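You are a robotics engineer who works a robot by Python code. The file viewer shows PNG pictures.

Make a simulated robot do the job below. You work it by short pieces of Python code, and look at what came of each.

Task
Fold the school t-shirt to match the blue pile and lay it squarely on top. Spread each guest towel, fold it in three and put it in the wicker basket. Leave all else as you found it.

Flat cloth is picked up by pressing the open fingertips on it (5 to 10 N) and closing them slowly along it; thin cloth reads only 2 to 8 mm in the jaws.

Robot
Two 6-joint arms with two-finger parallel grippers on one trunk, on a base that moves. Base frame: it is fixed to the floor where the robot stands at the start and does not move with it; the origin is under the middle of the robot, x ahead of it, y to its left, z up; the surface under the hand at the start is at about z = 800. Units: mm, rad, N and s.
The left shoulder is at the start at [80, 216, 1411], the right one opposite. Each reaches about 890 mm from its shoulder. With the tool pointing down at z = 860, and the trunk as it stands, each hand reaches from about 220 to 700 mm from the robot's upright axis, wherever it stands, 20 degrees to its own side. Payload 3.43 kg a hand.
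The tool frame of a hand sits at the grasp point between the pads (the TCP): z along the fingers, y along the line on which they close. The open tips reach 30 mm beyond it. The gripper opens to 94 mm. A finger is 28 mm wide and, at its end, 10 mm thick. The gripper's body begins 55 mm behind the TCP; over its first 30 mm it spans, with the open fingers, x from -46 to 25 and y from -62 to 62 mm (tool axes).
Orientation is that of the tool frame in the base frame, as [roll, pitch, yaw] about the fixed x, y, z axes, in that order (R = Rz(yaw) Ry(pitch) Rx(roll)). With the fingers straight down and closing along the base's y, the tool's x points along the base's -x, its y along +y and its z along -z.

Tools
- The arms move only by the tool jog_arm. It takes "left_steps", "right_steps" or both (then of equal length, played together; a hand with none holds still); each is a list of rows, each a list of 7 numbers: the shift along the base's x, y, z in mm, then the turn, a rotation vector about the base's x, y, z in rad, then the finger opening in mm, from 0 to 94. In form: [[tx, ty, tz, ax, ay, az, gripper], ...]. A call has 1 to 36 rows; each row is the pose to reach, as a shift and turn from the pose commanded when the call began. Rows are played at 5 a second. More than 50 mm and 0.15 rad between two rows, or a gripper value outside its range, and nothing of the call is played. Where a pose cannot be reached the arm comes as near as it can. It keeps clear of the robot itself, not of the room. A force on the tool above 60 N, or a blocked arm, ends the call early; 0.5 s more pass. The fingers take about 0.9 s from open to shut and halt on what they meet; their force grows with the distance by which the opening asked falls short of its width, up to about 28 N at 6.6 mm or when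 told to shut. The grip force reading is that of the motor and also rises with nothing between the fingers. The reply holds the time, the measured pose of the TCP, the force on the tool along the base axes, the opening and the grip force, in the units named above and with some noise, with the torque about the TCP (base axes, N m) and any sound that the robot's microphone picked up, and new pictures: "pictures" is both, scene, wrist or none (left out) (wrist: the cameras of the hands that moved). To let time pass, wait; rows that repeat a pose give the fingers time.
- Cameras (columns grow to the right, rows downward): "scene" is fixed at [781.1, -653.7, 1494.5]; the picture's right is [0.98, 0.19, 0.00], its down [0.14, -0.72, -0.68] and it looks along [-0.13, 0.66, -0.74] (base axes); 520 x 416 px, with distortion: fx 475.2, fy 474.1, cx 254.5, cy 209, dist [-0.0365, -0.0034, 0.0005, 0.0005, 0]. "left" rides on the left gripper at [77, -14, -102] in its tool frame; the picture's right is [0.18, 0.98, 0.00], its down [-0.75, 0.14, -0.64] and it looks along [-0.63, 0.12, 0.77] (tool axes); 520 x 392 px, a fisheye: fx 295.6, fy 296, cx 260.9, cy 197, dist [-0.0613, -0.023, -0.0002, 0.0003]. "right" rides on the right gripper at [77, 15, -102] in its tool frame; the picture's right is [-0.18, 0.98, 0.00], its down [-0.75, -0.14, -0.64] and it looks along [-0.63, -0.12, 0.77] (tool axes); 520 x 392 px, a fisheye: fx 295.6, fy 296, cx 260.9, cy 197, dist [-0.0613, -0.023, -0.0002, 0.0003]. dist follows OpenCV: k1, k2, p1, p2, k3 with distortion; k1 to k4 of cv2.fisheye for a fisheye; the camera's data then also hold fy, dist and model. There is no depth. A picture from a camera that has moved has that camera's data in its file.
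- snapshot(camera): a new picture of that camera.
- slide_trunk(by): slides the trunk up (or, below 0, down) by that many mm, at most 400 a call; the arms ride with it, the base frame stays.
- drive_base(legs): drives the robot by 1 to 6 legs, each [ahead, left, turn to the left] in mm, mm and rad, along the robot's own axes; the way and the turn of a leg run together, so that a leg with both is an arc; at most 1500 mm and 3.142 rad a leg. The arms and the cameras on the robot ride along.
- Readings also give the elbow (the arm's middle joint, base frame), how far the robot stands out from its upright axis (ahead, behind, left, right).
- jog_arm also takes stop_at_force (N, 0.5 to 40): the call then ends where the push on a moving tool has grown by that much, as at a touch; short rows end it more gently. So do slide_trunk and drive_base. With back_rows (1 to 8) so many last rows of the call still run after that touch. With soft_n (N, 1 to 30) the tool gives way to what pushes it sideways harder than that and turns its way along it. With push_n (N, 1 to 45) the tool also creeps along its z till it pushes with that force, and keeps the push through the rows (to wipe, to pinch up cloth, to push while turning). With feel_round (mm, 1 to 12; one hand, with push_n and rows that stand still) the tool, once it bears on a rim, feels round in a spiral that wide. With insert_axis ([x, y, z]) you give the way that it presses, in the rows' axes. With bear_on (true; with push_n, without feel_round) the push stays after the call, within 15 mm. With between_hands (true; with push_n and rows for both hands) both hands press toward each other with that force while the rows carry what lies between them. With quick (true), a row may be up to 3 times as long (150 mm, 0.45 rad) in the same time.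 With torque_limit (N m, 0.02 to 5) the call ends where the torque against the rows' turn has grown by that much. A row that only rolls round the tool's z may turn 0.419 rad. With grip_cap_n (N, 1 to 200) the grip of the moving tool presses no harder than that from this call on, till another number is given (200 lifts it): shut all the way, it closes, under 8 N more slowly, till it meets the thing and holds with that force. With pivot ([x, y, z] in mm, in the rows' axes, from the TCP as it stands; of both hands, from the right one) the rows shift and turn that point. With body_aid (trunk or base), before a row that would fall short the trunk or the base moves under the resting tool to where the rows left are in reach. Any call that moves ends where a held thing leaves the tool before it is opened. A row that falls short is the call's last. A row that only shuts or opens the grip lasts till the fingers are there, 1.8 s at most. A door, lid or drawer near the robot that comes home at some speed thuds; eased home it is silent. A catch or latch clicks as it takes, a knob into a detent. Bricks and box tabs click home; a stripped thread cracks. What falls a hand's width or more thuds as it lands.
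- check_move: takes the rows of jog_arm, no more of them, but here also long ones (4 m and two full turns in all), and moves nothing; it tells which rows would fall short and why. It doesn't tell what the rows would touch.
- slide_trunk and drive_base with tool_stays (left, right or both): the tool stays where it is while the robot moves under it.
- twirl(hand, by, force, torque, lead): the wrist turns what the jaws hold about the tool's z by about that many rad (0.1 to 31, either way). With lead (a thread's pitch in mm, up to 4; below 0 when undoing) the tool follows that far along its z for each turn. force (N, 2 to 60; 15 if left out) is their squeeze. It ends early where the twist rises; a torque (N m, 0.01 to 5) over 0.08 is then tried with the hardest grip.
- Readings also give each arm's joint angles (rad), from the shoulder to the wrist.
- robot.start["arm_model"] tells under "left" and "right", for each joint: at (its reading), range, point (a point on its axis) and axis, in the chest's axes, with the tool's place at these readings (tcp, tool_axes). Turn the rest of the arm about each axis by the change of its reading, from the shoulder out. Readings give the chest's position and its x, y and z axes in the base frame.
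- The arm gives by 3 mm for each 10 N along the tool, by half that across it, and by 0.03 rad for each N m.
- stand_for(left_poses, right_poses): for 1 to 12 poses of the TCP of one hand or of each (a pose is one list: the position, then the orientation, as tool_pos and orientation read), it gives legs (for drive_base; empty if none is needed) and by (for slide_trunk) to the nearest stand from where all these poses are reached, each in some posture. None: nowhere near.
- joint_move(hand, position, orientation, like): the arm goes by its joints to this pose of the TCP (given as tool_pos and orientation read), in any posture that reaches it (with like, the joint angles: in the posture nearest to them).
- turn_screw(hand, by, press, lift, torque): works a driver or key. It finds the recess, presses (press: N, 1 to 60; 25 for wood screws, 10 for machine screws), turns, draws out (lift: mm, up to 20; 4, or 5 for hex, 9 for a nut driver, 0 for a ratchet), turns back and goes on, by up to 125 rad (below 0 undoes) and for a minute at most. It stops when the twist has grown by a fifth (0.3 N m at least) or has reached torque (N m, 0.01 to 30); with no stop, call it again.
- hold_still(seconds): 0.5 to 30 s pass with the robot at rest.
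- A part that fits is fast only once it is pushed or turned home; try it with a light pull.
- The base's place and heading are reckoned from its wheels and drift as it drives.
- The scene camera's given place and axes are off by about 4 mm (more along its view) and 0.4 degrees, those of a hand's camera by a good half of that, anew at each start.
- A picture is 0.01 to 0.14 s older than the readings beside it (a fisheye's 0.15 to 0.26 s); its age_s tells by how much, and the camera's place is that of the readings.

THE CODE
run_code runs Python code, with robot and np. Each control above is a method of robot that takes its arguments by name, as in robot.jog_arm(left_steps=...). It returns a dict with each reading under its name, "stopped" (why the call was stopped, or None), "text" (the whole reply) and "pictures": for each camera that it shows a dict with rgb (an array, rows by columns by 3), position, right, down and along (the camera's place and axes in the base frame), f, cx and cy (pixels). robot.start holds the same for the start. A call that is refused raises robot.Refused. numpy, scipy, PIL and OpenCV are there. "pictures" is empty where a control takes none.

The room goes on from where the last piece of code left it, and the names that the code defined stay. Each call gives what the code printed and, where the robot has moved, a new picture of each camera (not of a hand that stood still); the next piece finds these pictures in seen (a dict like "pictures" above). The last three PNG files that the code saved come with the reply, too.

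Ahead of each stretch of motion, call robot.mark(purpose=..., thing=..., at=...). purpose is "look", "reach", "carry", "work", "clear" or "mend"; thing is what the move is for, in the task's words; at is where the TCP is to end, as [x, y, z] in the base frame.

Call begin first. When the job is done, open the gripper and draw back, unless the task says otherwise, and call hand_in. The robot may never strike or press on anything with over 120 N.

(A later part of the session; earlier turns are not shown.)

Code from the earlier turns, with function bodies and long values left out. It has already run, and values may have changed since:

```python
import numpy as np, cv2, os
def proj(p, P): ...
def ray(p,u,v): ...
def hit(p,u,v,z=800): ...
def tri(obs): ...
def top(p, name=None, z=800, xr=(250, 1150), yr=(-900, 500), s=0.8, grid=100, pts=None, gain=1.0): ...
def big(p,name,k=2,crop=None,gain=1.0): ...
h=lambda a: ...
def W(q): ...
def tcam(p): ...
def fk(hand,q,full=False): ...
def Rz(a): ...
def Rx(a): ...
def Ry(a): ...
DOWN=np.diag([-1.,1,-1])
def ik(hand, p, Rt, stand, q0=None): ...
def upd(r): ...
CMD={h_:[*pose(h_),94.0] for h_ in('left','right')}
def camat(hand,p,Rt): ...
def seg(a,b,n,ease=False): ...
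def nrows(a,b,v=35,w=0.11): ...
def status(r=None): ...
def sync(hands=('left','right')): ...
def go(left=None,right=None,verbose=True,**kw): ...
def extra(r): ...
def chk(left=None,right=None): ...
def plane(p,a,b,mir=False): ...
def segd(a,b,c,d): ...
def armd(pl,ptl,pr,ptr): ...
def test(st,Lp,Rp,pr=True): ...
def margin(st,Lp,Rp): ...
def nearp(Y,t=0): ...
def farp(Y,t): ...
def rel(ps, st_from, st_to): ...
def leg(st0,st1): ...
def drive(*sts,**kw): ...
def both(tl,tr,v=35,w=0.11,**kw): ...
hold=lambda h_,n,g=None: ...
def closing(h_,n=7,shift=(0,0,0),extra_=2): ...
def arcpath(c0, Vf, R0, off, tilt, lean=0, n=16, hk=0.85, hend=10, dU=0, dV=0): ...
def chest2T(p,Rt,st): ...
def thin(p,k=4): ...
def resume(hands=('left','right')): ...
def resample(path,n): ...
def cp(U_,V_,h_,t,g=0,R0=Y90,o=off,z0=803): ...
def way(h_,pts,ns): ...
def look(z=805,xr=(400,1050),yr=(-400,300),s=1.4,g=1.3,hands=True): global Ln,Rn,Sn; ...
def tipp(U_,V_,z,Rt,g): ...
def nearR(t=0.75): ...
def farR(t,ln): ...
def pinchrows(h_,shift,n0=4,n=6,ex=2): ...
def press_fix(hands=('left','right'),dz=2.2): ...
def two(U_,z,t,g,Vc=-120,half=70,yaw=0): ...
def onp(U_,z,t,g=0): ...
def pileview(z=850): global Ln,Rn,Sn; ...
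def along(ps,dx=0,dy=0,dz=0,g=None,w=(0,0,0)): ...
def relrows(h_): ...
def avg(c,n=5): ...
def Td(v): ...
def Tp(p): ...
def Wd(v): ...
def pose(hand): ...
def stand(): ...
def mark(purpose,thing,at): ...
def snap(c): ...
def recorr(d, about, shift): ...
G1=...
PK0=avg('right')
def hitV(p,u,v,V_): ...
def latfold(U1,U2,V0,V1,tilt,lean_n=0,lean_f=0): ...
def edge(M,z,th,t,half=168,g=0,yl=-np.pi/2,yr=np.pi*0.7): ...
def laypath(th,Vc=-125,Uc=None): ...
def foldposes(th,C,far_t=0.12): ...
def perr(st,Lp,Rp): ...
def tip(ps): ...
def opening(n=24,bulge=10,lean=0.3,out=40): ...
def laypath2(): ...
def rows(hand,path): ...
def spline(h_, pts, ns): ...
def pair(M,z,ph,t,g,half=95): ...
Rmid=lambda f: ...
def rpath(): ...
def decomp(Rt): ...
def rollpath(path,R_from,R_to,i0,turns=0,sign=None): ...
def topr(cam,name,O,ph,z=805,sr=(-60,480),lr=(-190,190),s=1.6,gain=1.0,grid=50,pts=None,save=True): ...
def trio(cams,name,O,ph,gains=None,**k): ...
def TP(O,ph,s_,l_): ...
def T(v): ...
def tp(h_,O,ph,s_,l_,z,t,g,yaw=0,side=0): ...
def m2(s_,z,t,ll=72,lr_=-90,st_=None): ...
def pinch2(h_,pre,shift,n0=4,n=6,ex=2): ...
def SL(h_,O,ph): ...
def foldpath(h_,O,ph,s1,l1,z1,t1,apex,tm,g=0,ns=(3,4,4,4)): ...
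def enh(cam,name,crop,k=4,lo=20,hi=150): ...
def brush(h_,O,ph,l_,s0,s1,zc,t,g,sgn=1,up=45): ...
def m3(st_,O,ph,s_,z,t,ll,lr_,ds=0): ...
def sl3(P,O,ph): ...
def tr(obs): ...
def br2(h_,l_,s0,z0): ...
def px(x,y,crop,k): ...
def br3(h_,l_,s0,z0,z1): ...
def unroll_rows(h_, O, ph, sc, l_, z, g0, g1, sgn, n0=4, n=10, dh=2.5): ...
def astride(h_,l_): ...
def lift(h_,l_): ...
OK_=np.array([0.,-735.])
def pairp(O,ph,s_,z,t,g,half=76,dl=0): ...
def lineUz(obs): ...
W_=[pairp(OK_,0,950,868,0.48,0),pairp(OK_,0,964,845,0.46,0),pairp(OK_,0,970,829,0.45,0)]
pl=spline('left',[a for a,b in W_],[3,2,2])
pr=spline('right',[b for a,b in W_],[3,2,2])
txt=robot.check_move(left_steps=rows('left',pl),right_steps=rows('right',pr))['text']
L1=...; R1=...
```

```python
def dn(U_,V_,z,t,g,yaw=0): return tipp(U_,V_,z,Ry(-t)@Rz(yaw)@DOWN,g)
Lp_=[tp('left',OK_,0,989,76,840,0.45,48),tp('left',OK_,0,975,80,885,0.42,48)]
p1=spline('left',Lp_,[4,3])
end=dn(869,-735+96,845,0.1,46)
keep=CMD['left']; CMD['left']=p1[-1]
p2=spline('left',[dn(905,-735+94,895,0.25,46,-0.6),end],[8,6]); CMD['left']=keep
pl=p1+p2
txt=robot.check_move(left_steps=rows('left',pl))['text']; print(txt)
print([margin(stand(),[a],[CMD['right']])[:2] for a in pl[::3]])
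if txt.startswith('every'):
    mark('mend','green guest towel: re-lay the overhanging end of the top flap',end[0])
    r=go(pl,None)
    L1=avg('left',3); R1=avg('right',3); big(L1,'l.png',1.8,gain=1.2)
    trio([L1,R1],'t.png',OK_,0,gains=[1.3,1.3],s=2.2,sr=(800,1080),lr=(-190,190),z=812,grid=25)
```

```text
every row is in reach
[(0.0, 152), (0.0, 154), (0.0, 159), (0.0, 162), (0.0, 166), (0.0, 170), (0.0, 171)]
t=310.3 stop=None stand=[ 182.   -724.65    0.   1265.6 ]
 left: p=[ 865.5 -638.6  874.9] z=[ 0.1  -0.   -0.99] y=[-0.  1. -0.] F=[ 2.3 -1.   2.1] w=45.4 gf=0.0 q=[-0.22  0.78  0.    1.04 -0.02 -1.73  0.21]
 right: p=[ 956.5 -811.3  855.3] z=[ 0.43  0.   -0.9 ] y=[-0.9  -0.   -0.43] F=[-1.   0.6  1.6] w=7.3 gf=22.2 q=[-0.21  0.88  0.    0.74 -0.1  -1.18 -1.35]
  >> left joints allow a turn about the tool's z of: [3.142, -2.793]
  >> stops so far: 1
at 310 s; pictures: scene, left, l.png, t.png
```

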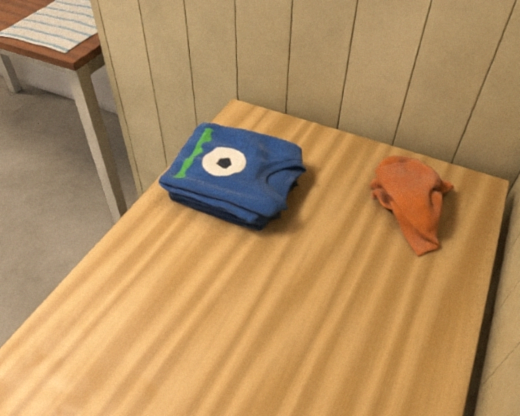

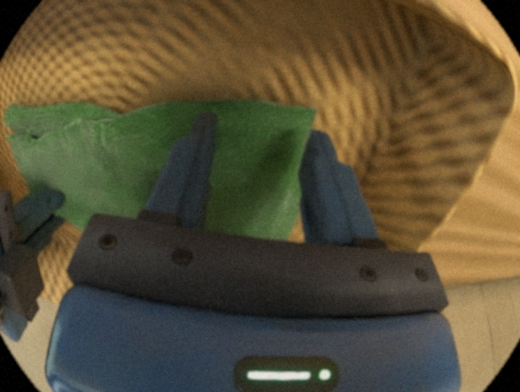

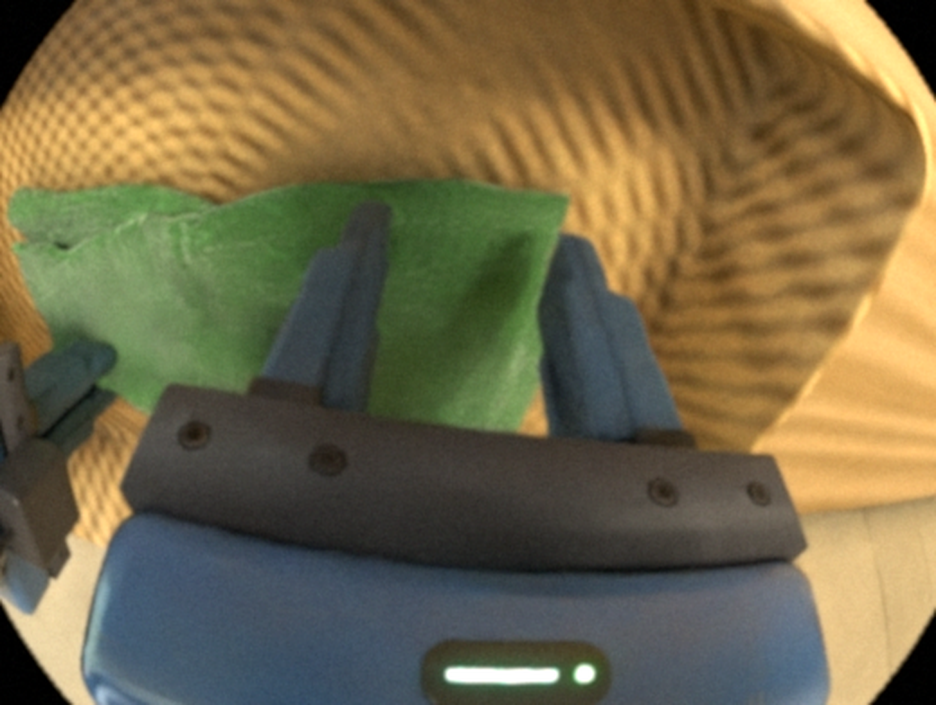

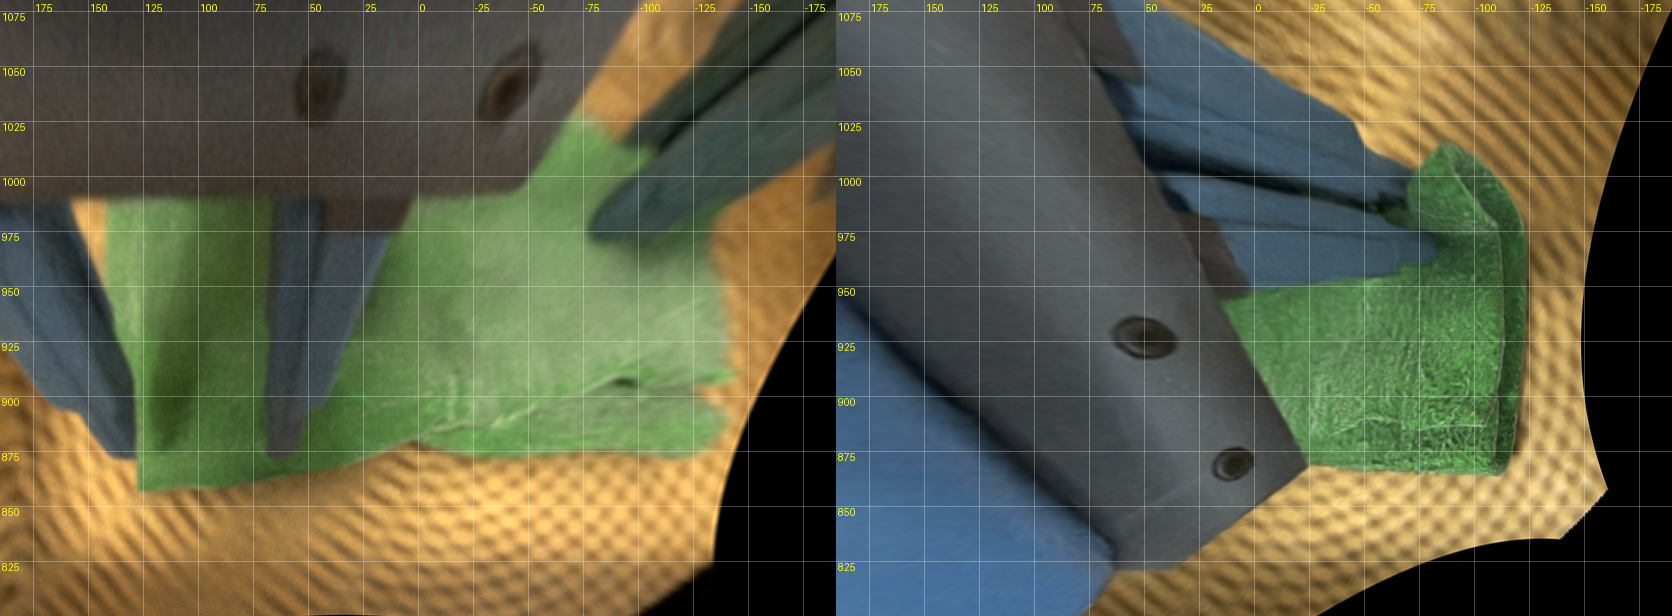

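```python
end=dn(866,-735+93,822,0.06,44)
r=go(spline('left',[end],[3]),None,verbose=False)
r=go(pinch2('left',[0,0,0],[0,-19,0],n0=5),None,push_n=7); press_fix(('left',))
print(tip(CMD['left']))
L1=avg('left',3); big(L1,'l.png',1.8,gain=1.3)
```

```text
t=314.2 stop=None stand=[ 182.   -724.65    0.   1265.6 ]
 left: p=[ 864.2 -660.4  840.3] z=[ 0.06 -0.   -1.  ] y=[-0.  1. -0.] F=[ 0.1 -0.6  2.4] w=0.0 gf=22.3 q=[-0.25  0.82  0.    0.87 -0.01 -1.63  0.25]
 right: p=[ 956.5 -811.2  855.3] z=[ 0.43  0.   -0.9 ] y=[-0.9  -0.   -0.43] F=[-1.   0.5  1.6] w=7.3 gf=22.2 q=[-0.21  0.88  0.    0.74 -0.1  -1.18 -1.35]
  >> left joints allow a turn about the tool's z of: [3.142, -2.618]
  >> stops so far: 1
[ 866.22364389 -660.51668472  808.16408716]
at 314 s; pictures: scene, left, l.png
```

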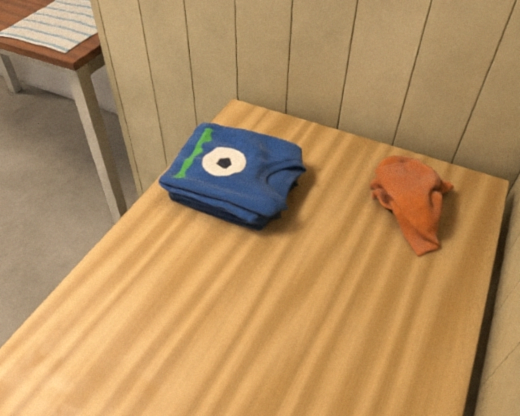

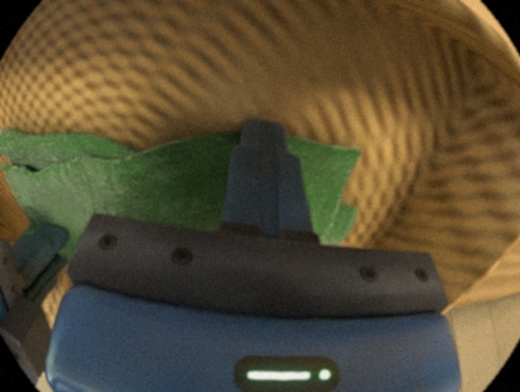

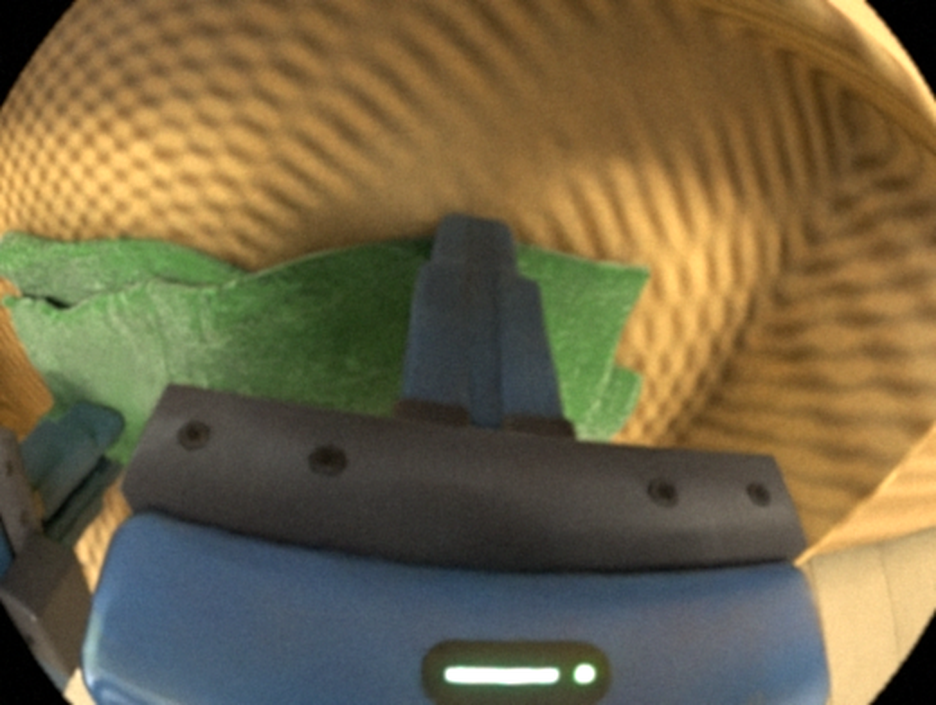

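```python
sync(('left',)); CMD['left'][2]=0
W_=[dn(868,-735+78,826,0.06,8),dn(872,-735+95,826,0.08,46),dn(872,-735+95,811,0.08,46)]
r=go(spline('left',W_,[2,4,2]),None)
r=go(pinch2('left',[0,0,0],[0,-20,0],n0=6),None,push_n=8); press_fix(('left',))
print(tip(CMD['left']))
L1=avg('left',3); big(L1,'l.png',1.8,gain=1.3)
```

```text
t=316.2 stop=None stand=[ 182.   -724.65    0.   1265.6 ]
 left: p=[ 870.  -639.9  841.3] z=[ 0.08  0.   -1.  ] y=[-0.  1.  0.] F=[ 0.5 -0.1  4.5] w=46.0 gf=0.1 q=[-0.22  0.81  0.    0.89 -0.02 -1.62  0.22]
 right: p=[ 956.4 -811.2  855.4] z=[ 0.43  0.   -0.9 ] y=[-0.9  -0.   -0.43] F=[-1.3  0.6  1.5] w=7.3 gf=22.2 q=[-0.21  0.88  0.    0.74 -0.1  -1.18 -1.35]
  >> left joints allow a turn about the tool's z of: [3.142, -2.793]
  >> stops so far: 1
t=319.1 stop=None stand=[ 182.   -724.65    0.   1265.6 ]
 left: p=[ 869.6 -658.6  839.9] z=[ 0.08  0.   -1.  ] y=[-0.  1.  0.] F=[-0.2  2.   9.2] w=7.3 gf=4.2 q=[-0.25  0.83  0.    0.85 -0.02 -1.6   0.25]
 right: p=[ 956.  -810.9  855.8] z=[ 0.43  0.   -0.9 ] y=[-0.9  -0.   -0.43] F=[-1.   0.2  1.4] w=7.3 gf=22.0 q=[-0.21  0.88  0.    0.74 -0.1  -1.18 -1.35]
  >> left joints allow a turn about the tool's z of: [3.142, -2.618]
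  >> stops so far: 1
[ 872.32669871 -658.56120434  807.81357551]
at 319 s; pictures: scene, left, l.png
```

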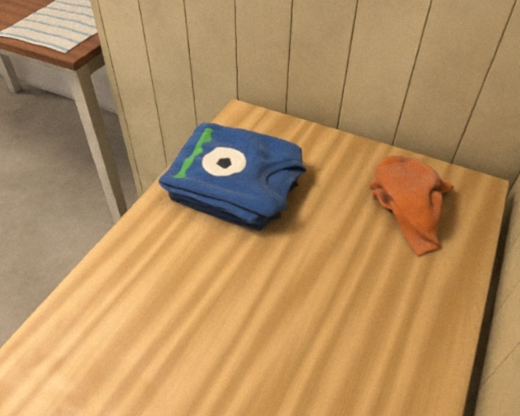

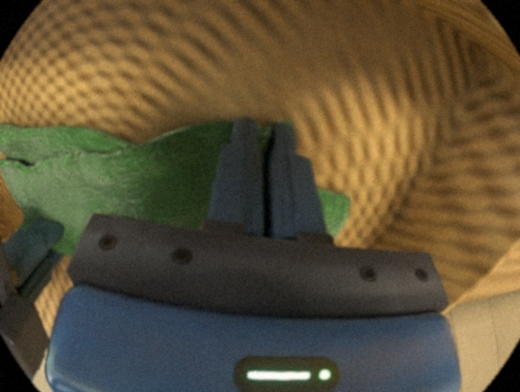

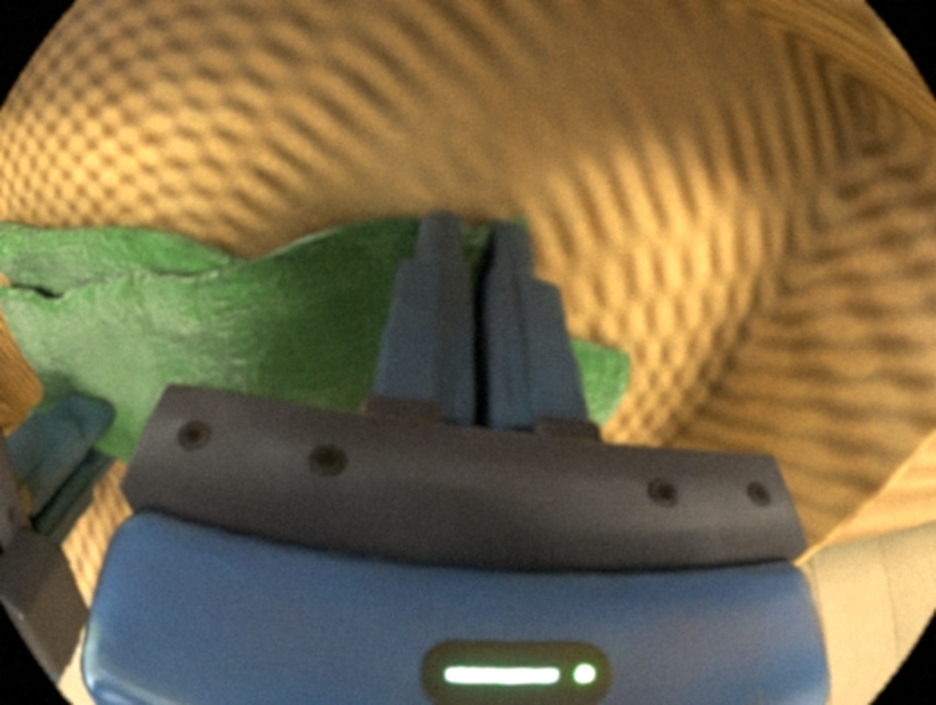

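```python
Vh=-659
W_=[dn(888,Vh,860,0.12,0),dn(955,Vh,903,0.35,0,-0.05),dn(962,Vh,862,0.33,0,-0.1),dn(935,Vh,848,0.22,0,-0.12),dn(905,Vh,834,0.14,0,-0.12)]
pl=spline('left',W_,[3,5,3,2,3])
txt=robot.check_move(left_steps=rows('left',pl))['text']; print(txt)
print([margin(stand(),[a],[CMD['right']])[:2] for a in pl[::3]])
if txt.startswith('every'):
    r=go(pl,None)
    L1=avg('left',3); R1=avg('right',3); big(L1,'l.png',1.8,gain=1.3); big(R1,'r.png',1.8,gain=1.2)
    trio([L1,R1],'t.png',OK_,0,gains=[1.3,1.3],s=2.2,sr=(800,1080),lr=(-190,190),z=820,grid=25)
```

```text
every row is in reach
[(0.0, 153), (0.0, 152), (0.0, 153), (0.0, 153), (0.0, 152), (0.0, 152)]
t=322.7 stop=None stand=[ 182.   -724.65    0.   1265.6 ]
 left: p=[ 900.2 -660.   861.8] z=[ 0.13  0.   -0.99] y=[0.13 0.99 0.02] F=[ 2.2 -1.4  0.6] w=4.3 gf=28.1 q=[-0.24  0.92  0.    0.73 -0.04 -1.52  0.11]
 right: p=[ 956.5 -811.1  855.3] z=[ 0.43  0.   -0.9 ] y=[-0.9  -0.   -0.43] F=[ 1.5 -0.4  0.4] w=7.3 gf=21.3 q=[-0.21  0.88  0.    0.74 -0.1  -1.18 -1.35]
  >> left joints allow a turn about the tool's z of: [2.967, -2.793]
  >> stops so far: 1
at 323 s; pictures: scene, left, l.png, r.png, t.png
```

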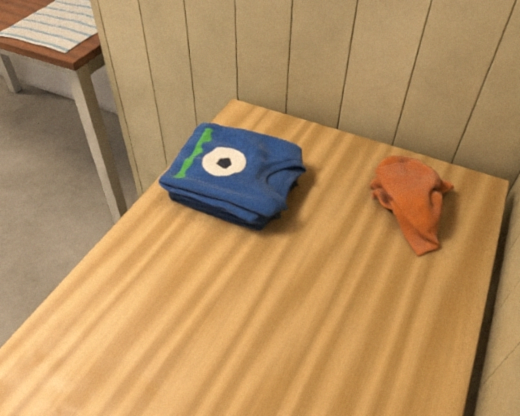

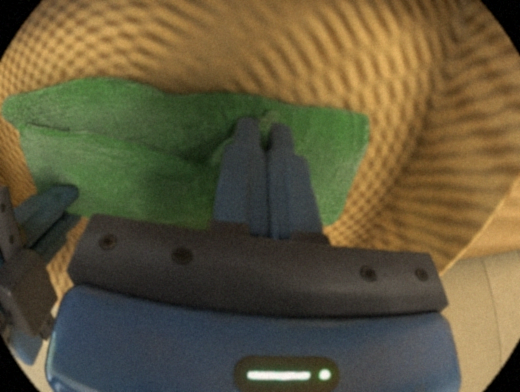

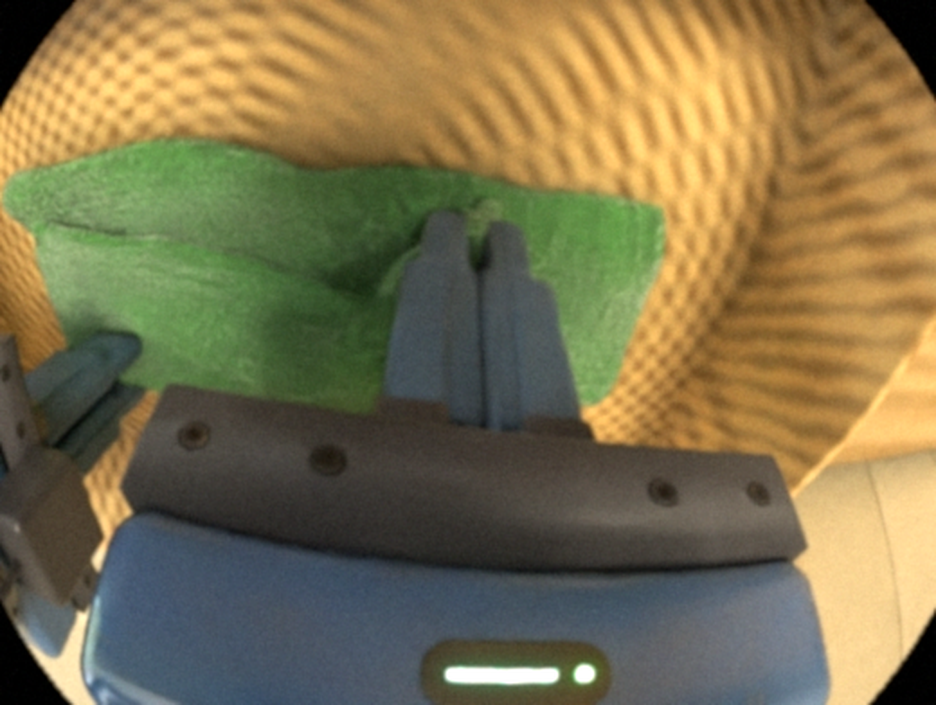

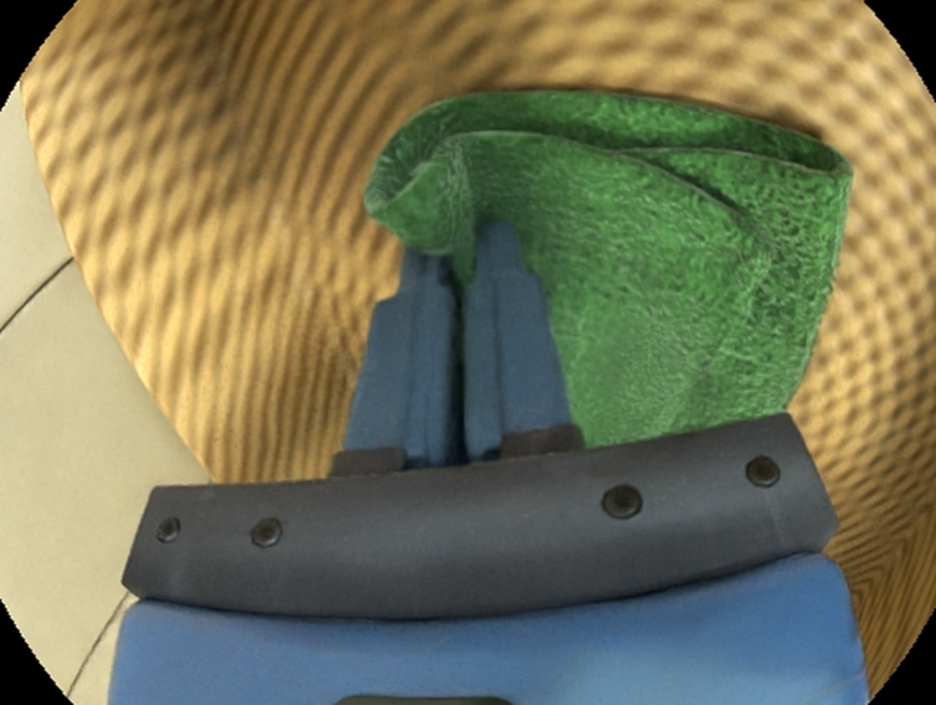

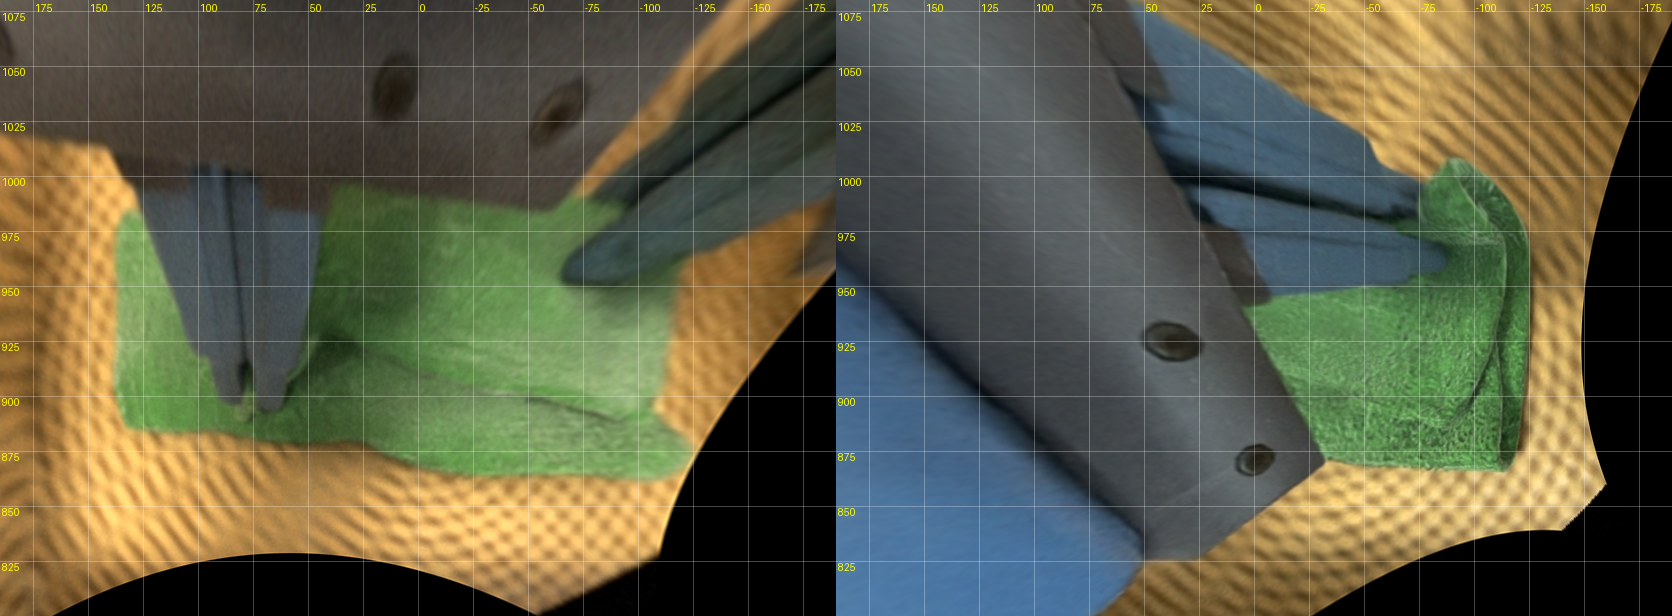

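```python
W_=[dn(892,-648,862,0.14,0,-0.15),dn(886,-640,866,0.14,0,-0.18),dn(897,-640,840,0.12,0,-0.18),dn(901,-640,831,0.12,0,-0.18)]
pl=spline('left',W_,[2,2,2,2])
txt=robot.check_move(left_steps=rows('left',pl))['text']; print(txt)
if txt.startswith('every'):
    r=go(pl,None)
    L1=avg('left',3); R1=avg('right',3); big(L1,'l.png',1.8,gain=1.3); big(R1,'r.png',1.8,gain=1.2)
    trio([L1,R1],'t.png',OK_,0,gains=[1.3,1.3],s=2.2,sr=(800,1080),lr=(-190,190),z=820,grid=25)
```

```text
every row is in reach
t=324.7 stop=None stand=[ 182.   -724.65    0.   1265.6 ]
 left: p=[ 897.3 -641.4  859.5] z=[ 0.11 -0.   -0.99] y=[0.18 0.98 0.02] F=[ 0.8 -1.4  1.7] w=4.3 gf=27.6 q=[-0.21  0.91  0.    0.76 -0.02 -1.55  0.02]
 right: p=[ 956.5 -811.3  855.1] z=[ 0.43  0.   -0.9 ] y=[-0.9  -0.   -0.43] F=[2.  1.  0.2] w=7.3 gf=21.3 q=[-0.21  0.88  0.    0.74 -0.1  -1.18 -1.35]
  >> left joints allow a turn about the tool's z of: [2.967, -2.967]
  >> stops so far: 1
at 325 s; pictures: scene, left, l.png, r.png, t.png
```

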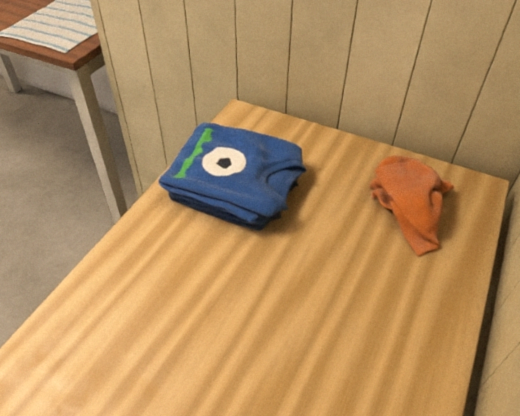

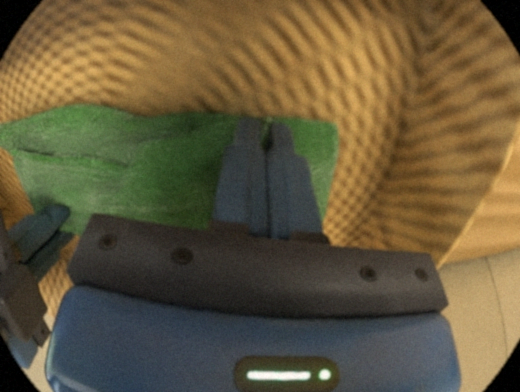

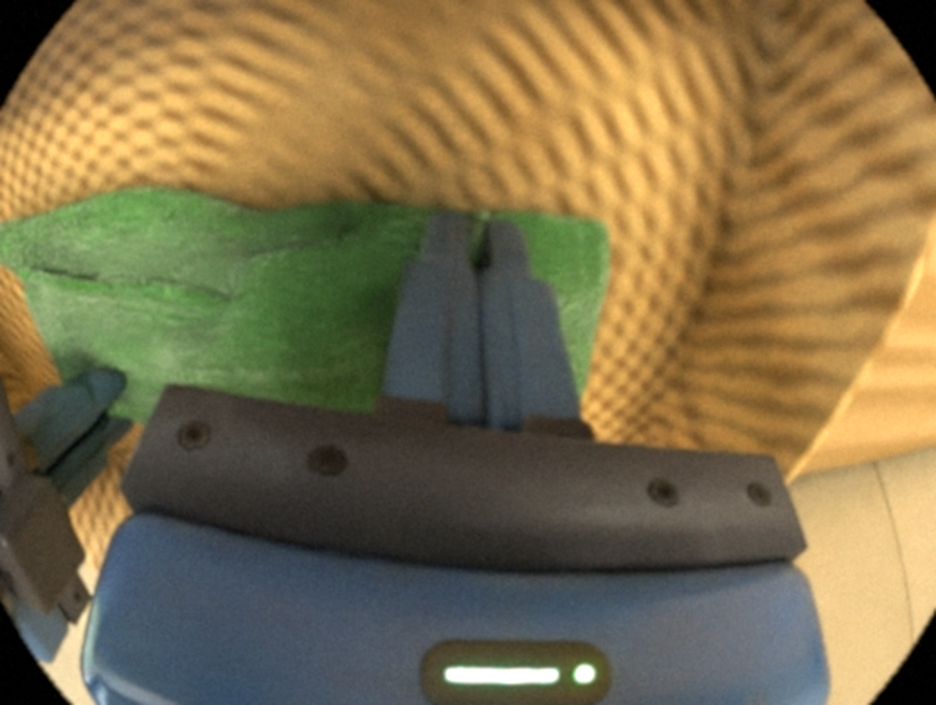

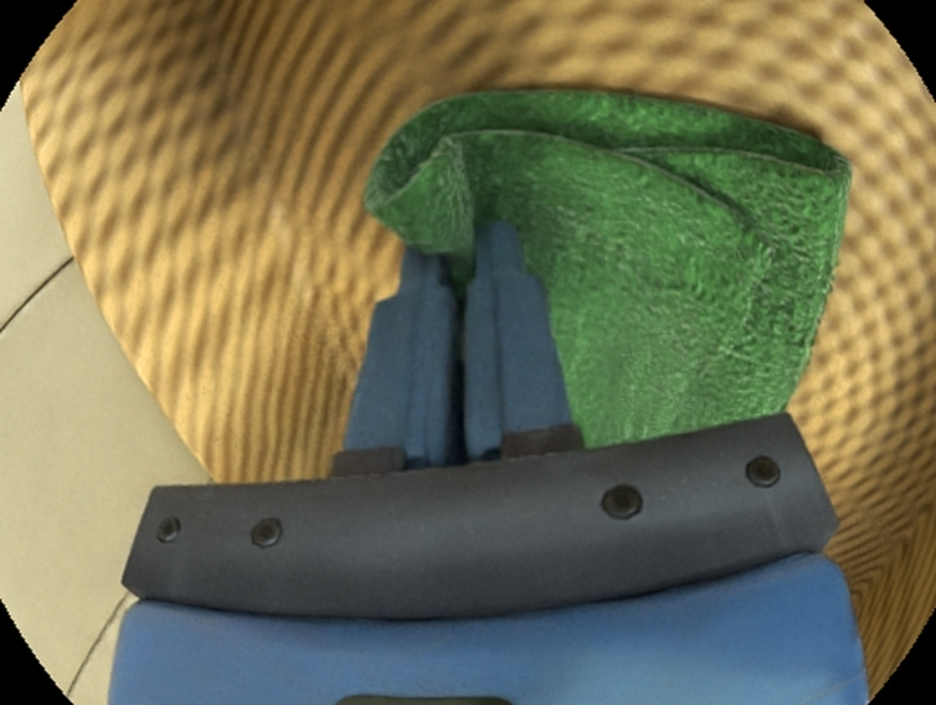

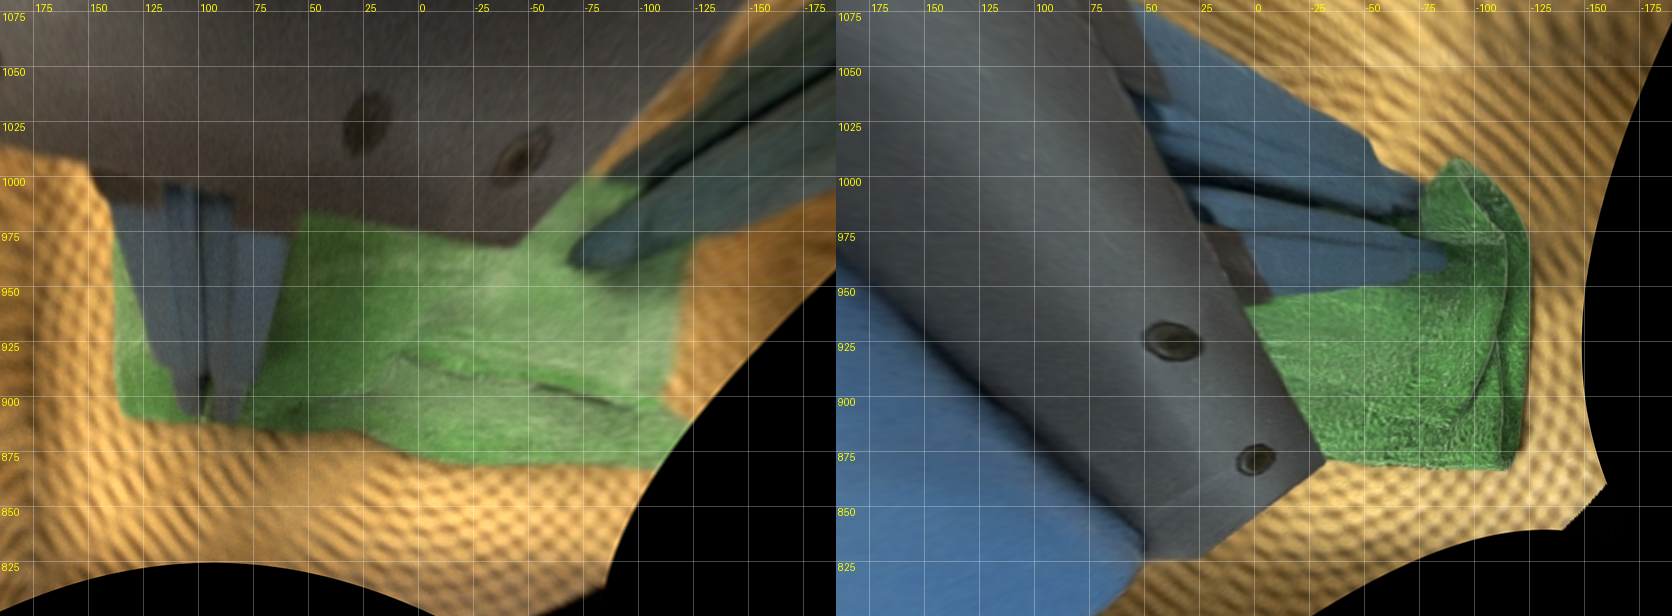

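```python
yv=Rz(-0.18)@np.array([0,1.,0])
Wl=[dn(901,-640,826,0.1,6,-0.18),dn(901+yv[0]*23,-640+yv[1]*23,825,0.1,52,-0.18),dn(903,-620,875,0.15,52,-0.15),dn(850,-660,960,0.45,52,0)]
Wr=[tp('right',OK_,0,972,-76,830,0.45,8),tp('right',OK_,0,991,-76,839,0.45,50),tp('right',OK_,0,985,-78,885,0.48,52),tp('right',OK_,0,880,-90,965,0.5,52)]
pl=spline('left',Wl,[1,5,3,5]); pr=spline('right',Wr,[1,5,3,5])
txt=robot.check_move(left_steps=rows('left',pl),right_steps=rows('right',pr))['text']; print(txt)
if txt.startswith('every'):
    mark('clear','green guest towel',pr[-1][0])
    r=go(pl,pr)
    L1=avg('left',4); R1=avg('right',4); big(L1,'l.png',1.8,gain=1.2); big(R1,'r.png',1.8,gain=1.1)
    trio([L1,R1],'t.png',OK_,0,gains=[1.3,1.3],s=2.2,sr=(800,1080),lr=(-190,190),z=822,grid=25)
```

```text
every row is in reach
t=328.8 stop=None stand=[ 182.   -724.65    0.   1265.6 ]
 left: p=[ 836.4 -661.3  986.6] z=[ 0.43 -0.   -0.9 ] y=[0. 1. 0.] F=[ 3.4 -0.9  0.3] w=51.9 gf=0.1 q=[-0.3   0.63  0.    1.64 -0.13 -1.85  0.23]
 right: p=[ 864.7 -825.4  991.8] z=[ 0.47  0.   -0.88] y=[-0.88 -0.   -0.47] F=[-1.1  0.1 -0.4] w=53.1 gf=0.0 q=[-0.22  0.65  0.    1.6  -0.1  -1.77 -1.4 ]
  >> left joints allow a turn about the tool's z of: [3.142, -2.618]
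  >> right joints allow a turn about the tool's z of: [4.363, -1.571]
  >> stops so far: 1
at 329 s; pictures: scene, right, left, l.png, r.png, t.png
```

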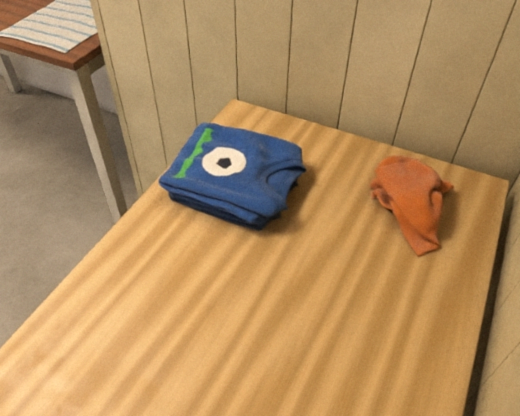

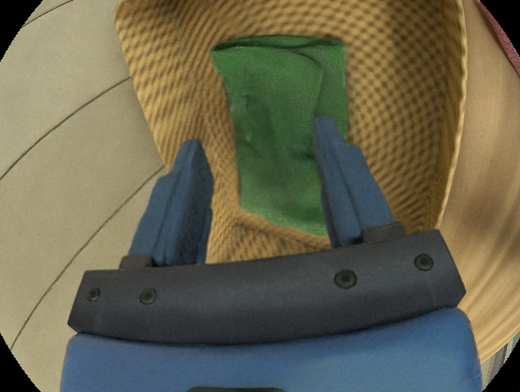

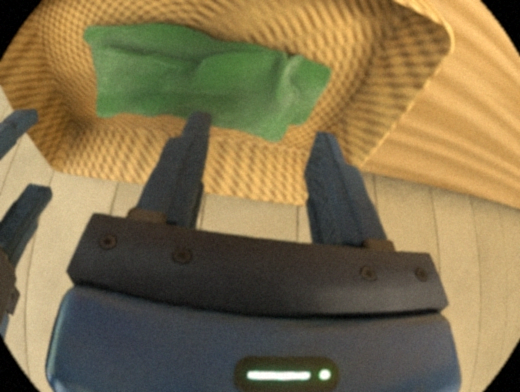

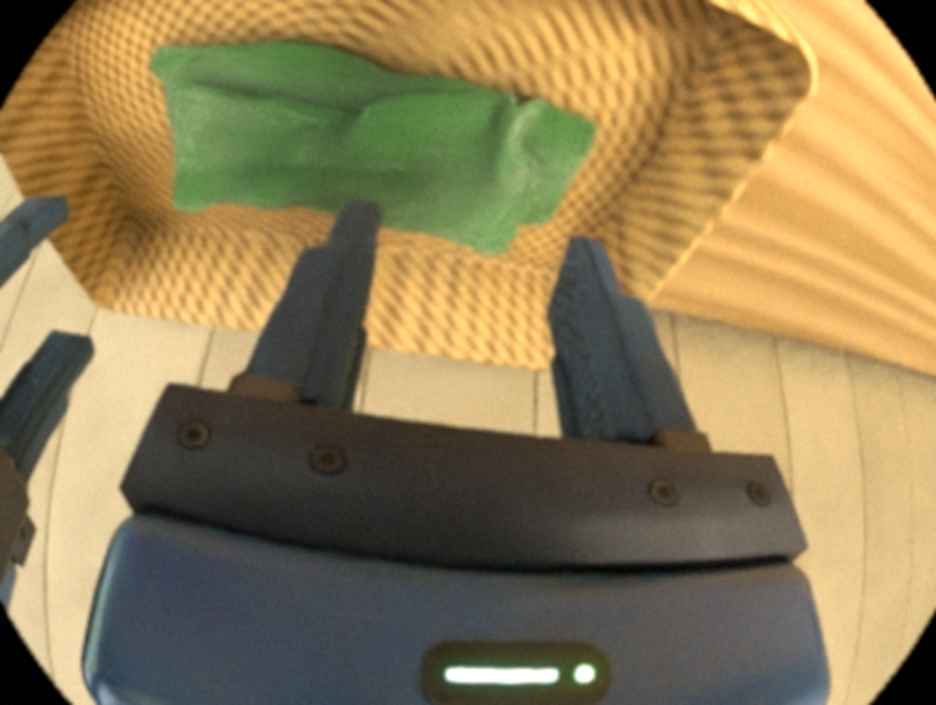

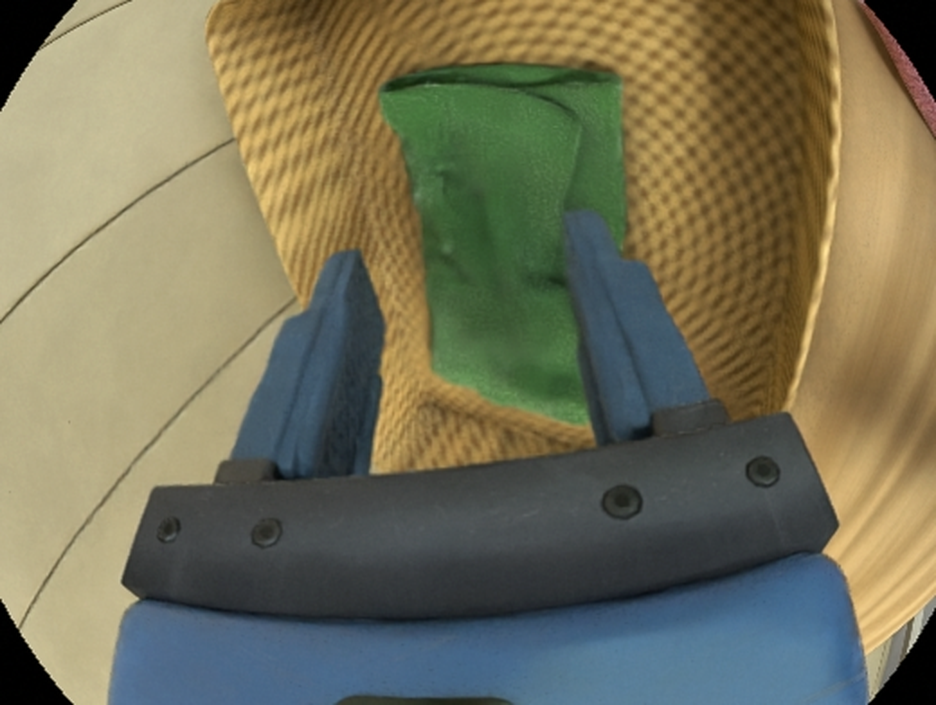

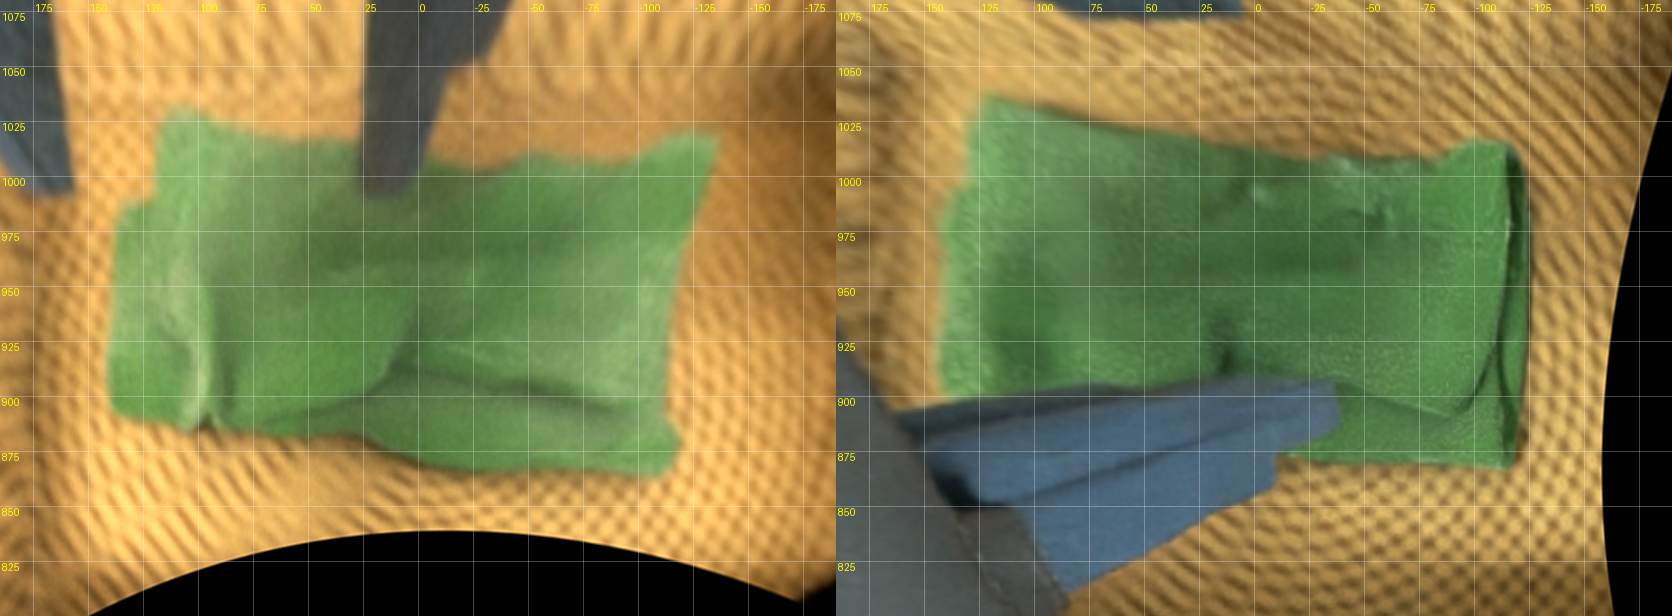

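```python
print(type(PK0),type(G1))
def desc(x):
    if isinstance(x,dict) and 'rgb' in x: return [x]
    if isinstance(x,dict): return list(x.values())
    return list(x)
cams=desc(PK0)+desc(G1)
print([np.round(c['position']) for c in cams], [list(c.keys()) for c in cams][:1])
for i,c in enumerate(cams[:3]): big(c,f'p{i}.png',1.8,gain=1.2)
```

```text
<class 'dict'> <class 'dict'>
[array([ 558., -726.,  940.]), array([ 443., -729., 1074.])] [['position', 'right', 'down', 'along', 'f', 'cx', 'cy', 'fy', 'dist', 'model', 'age_s', 'rgb']]
at 329 s; pictures: p0.png, p1.png
```

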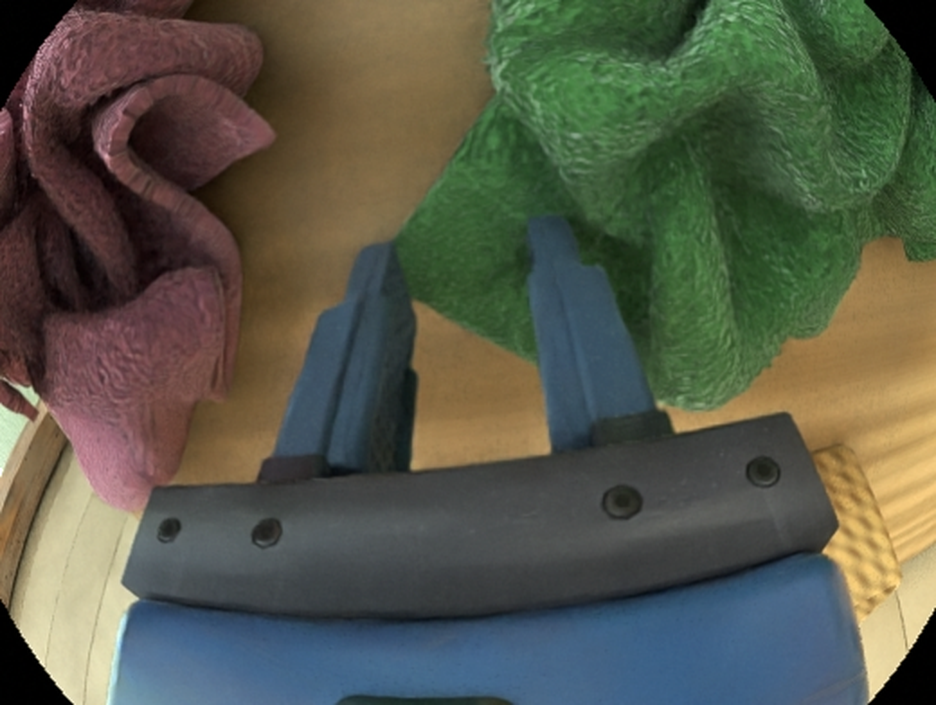

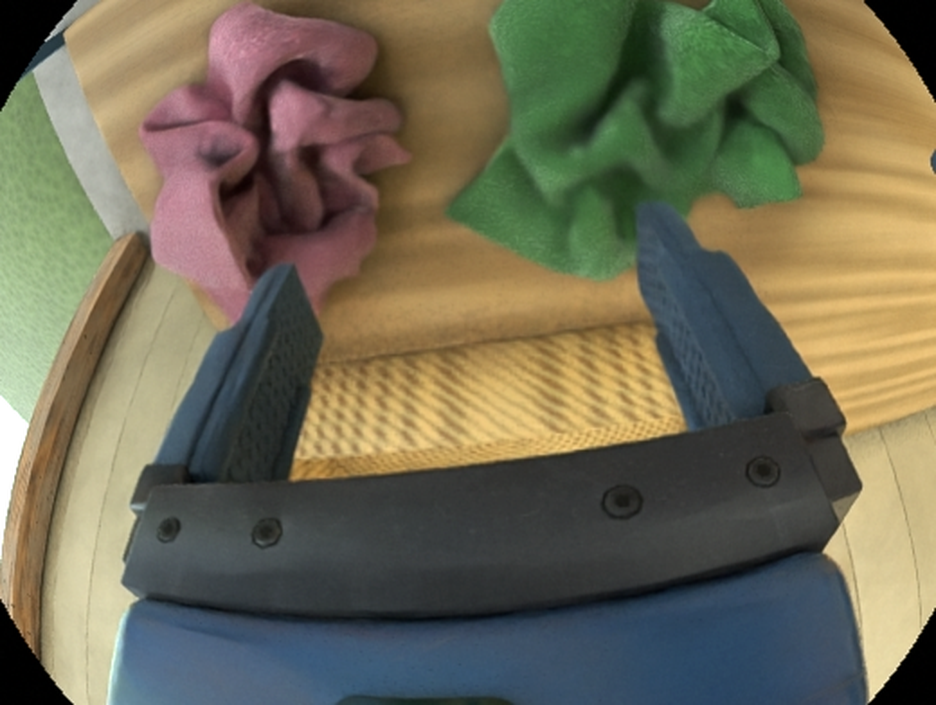

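```python
pre=dn(590,-775,900,0.12,44)
mark('reach','pink guest towel: its free corner',dn(585,-778,803,0,44)[0])
r=robot.slide_trunk(by=146,tool_stays='both'); upd(r); sync(); status()
pr=spline('right',[tp('right',OK_,0,760,-70,965,0.35,48,-0.7),pre],[6,8])
pl=spline('left',[dn(760,-620,965,0.45,48),dn(620,-585,950,0.4,44)],[6,8])
txt=robot.check_move(left_steps=rows('left',pl),right_steps=rows('right',pr))['text']; print(txt)
print([margin(stand(),[a],[b])[:2] for a,b in zip(pl[::3],pr[::3])])
if txt.startswith('every'):
    r=go(pl,pr)
    L1=avg('left',4); R1=avg('right',4); big(L1,'l.png',1.8,gain=1.2); big(R1,'r.png',1.8,gain=1.2)
```

```text
t=331.4 stop=None stand=[ 182.   -724.65    0.   1409.2 ]
 left: p=[ 836.3 -661.6  985.1] z=[ 0.43 -0.   -0.9 ] y=[0. 1. 0.] F=[ 2.5 -0.8  1.5] w=51.9 gf=0.1 q=[-0.3   0.48  0.    1.42 -0.13 -1.48  0.28]
 right: p=[ 864.4 -825.3  990.9] z=[ 0.47  0.   -0.88] y=[-0.88 -0.   -0.47] F=[0.5 0.  1.1] w=53.1 gf=0.0 q=[-0.22  0.5   0.    1.39 -0.1  -1.4  -1.36]
every row is in reach
[(0.0, 169), (0.0, 179), (0.0, 186), (0.0, 187), (0.0, 189)]
t=335.3 stop=None stand=[ 182.   -724.65    0.   1409.1 ]
 left: p=[ 607.7 -585.   979.3] z=[ 0.39  0.   -0.92] y=[0. 1. 0.] F=[ 1.7 -0.2  1. ] w=45.9 gf=0.0 q=[-0.27 -0.15  0.    2.23 -0.11 -1.69  0.24]
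 right: p=[ 586.1 -775.1  929.7] z=[ 0.12  0.   -0.99] y=[0. 1. 0.] F=[ 0.9 -0.2 -0.1] w=44.1 gf=0.0 q=[-0.5  -0.    0.    1.96 -0.06 -1.86  0.49]
  >> left joints allow a turn about the tool's z of: [3.142, -2.618]
  >> right joints allow a turn about the tool's z of: [2.443, -3.491]
  >> stops so far: 1
at 335 s; pictures: scene, right, left, l.png, r.png
```

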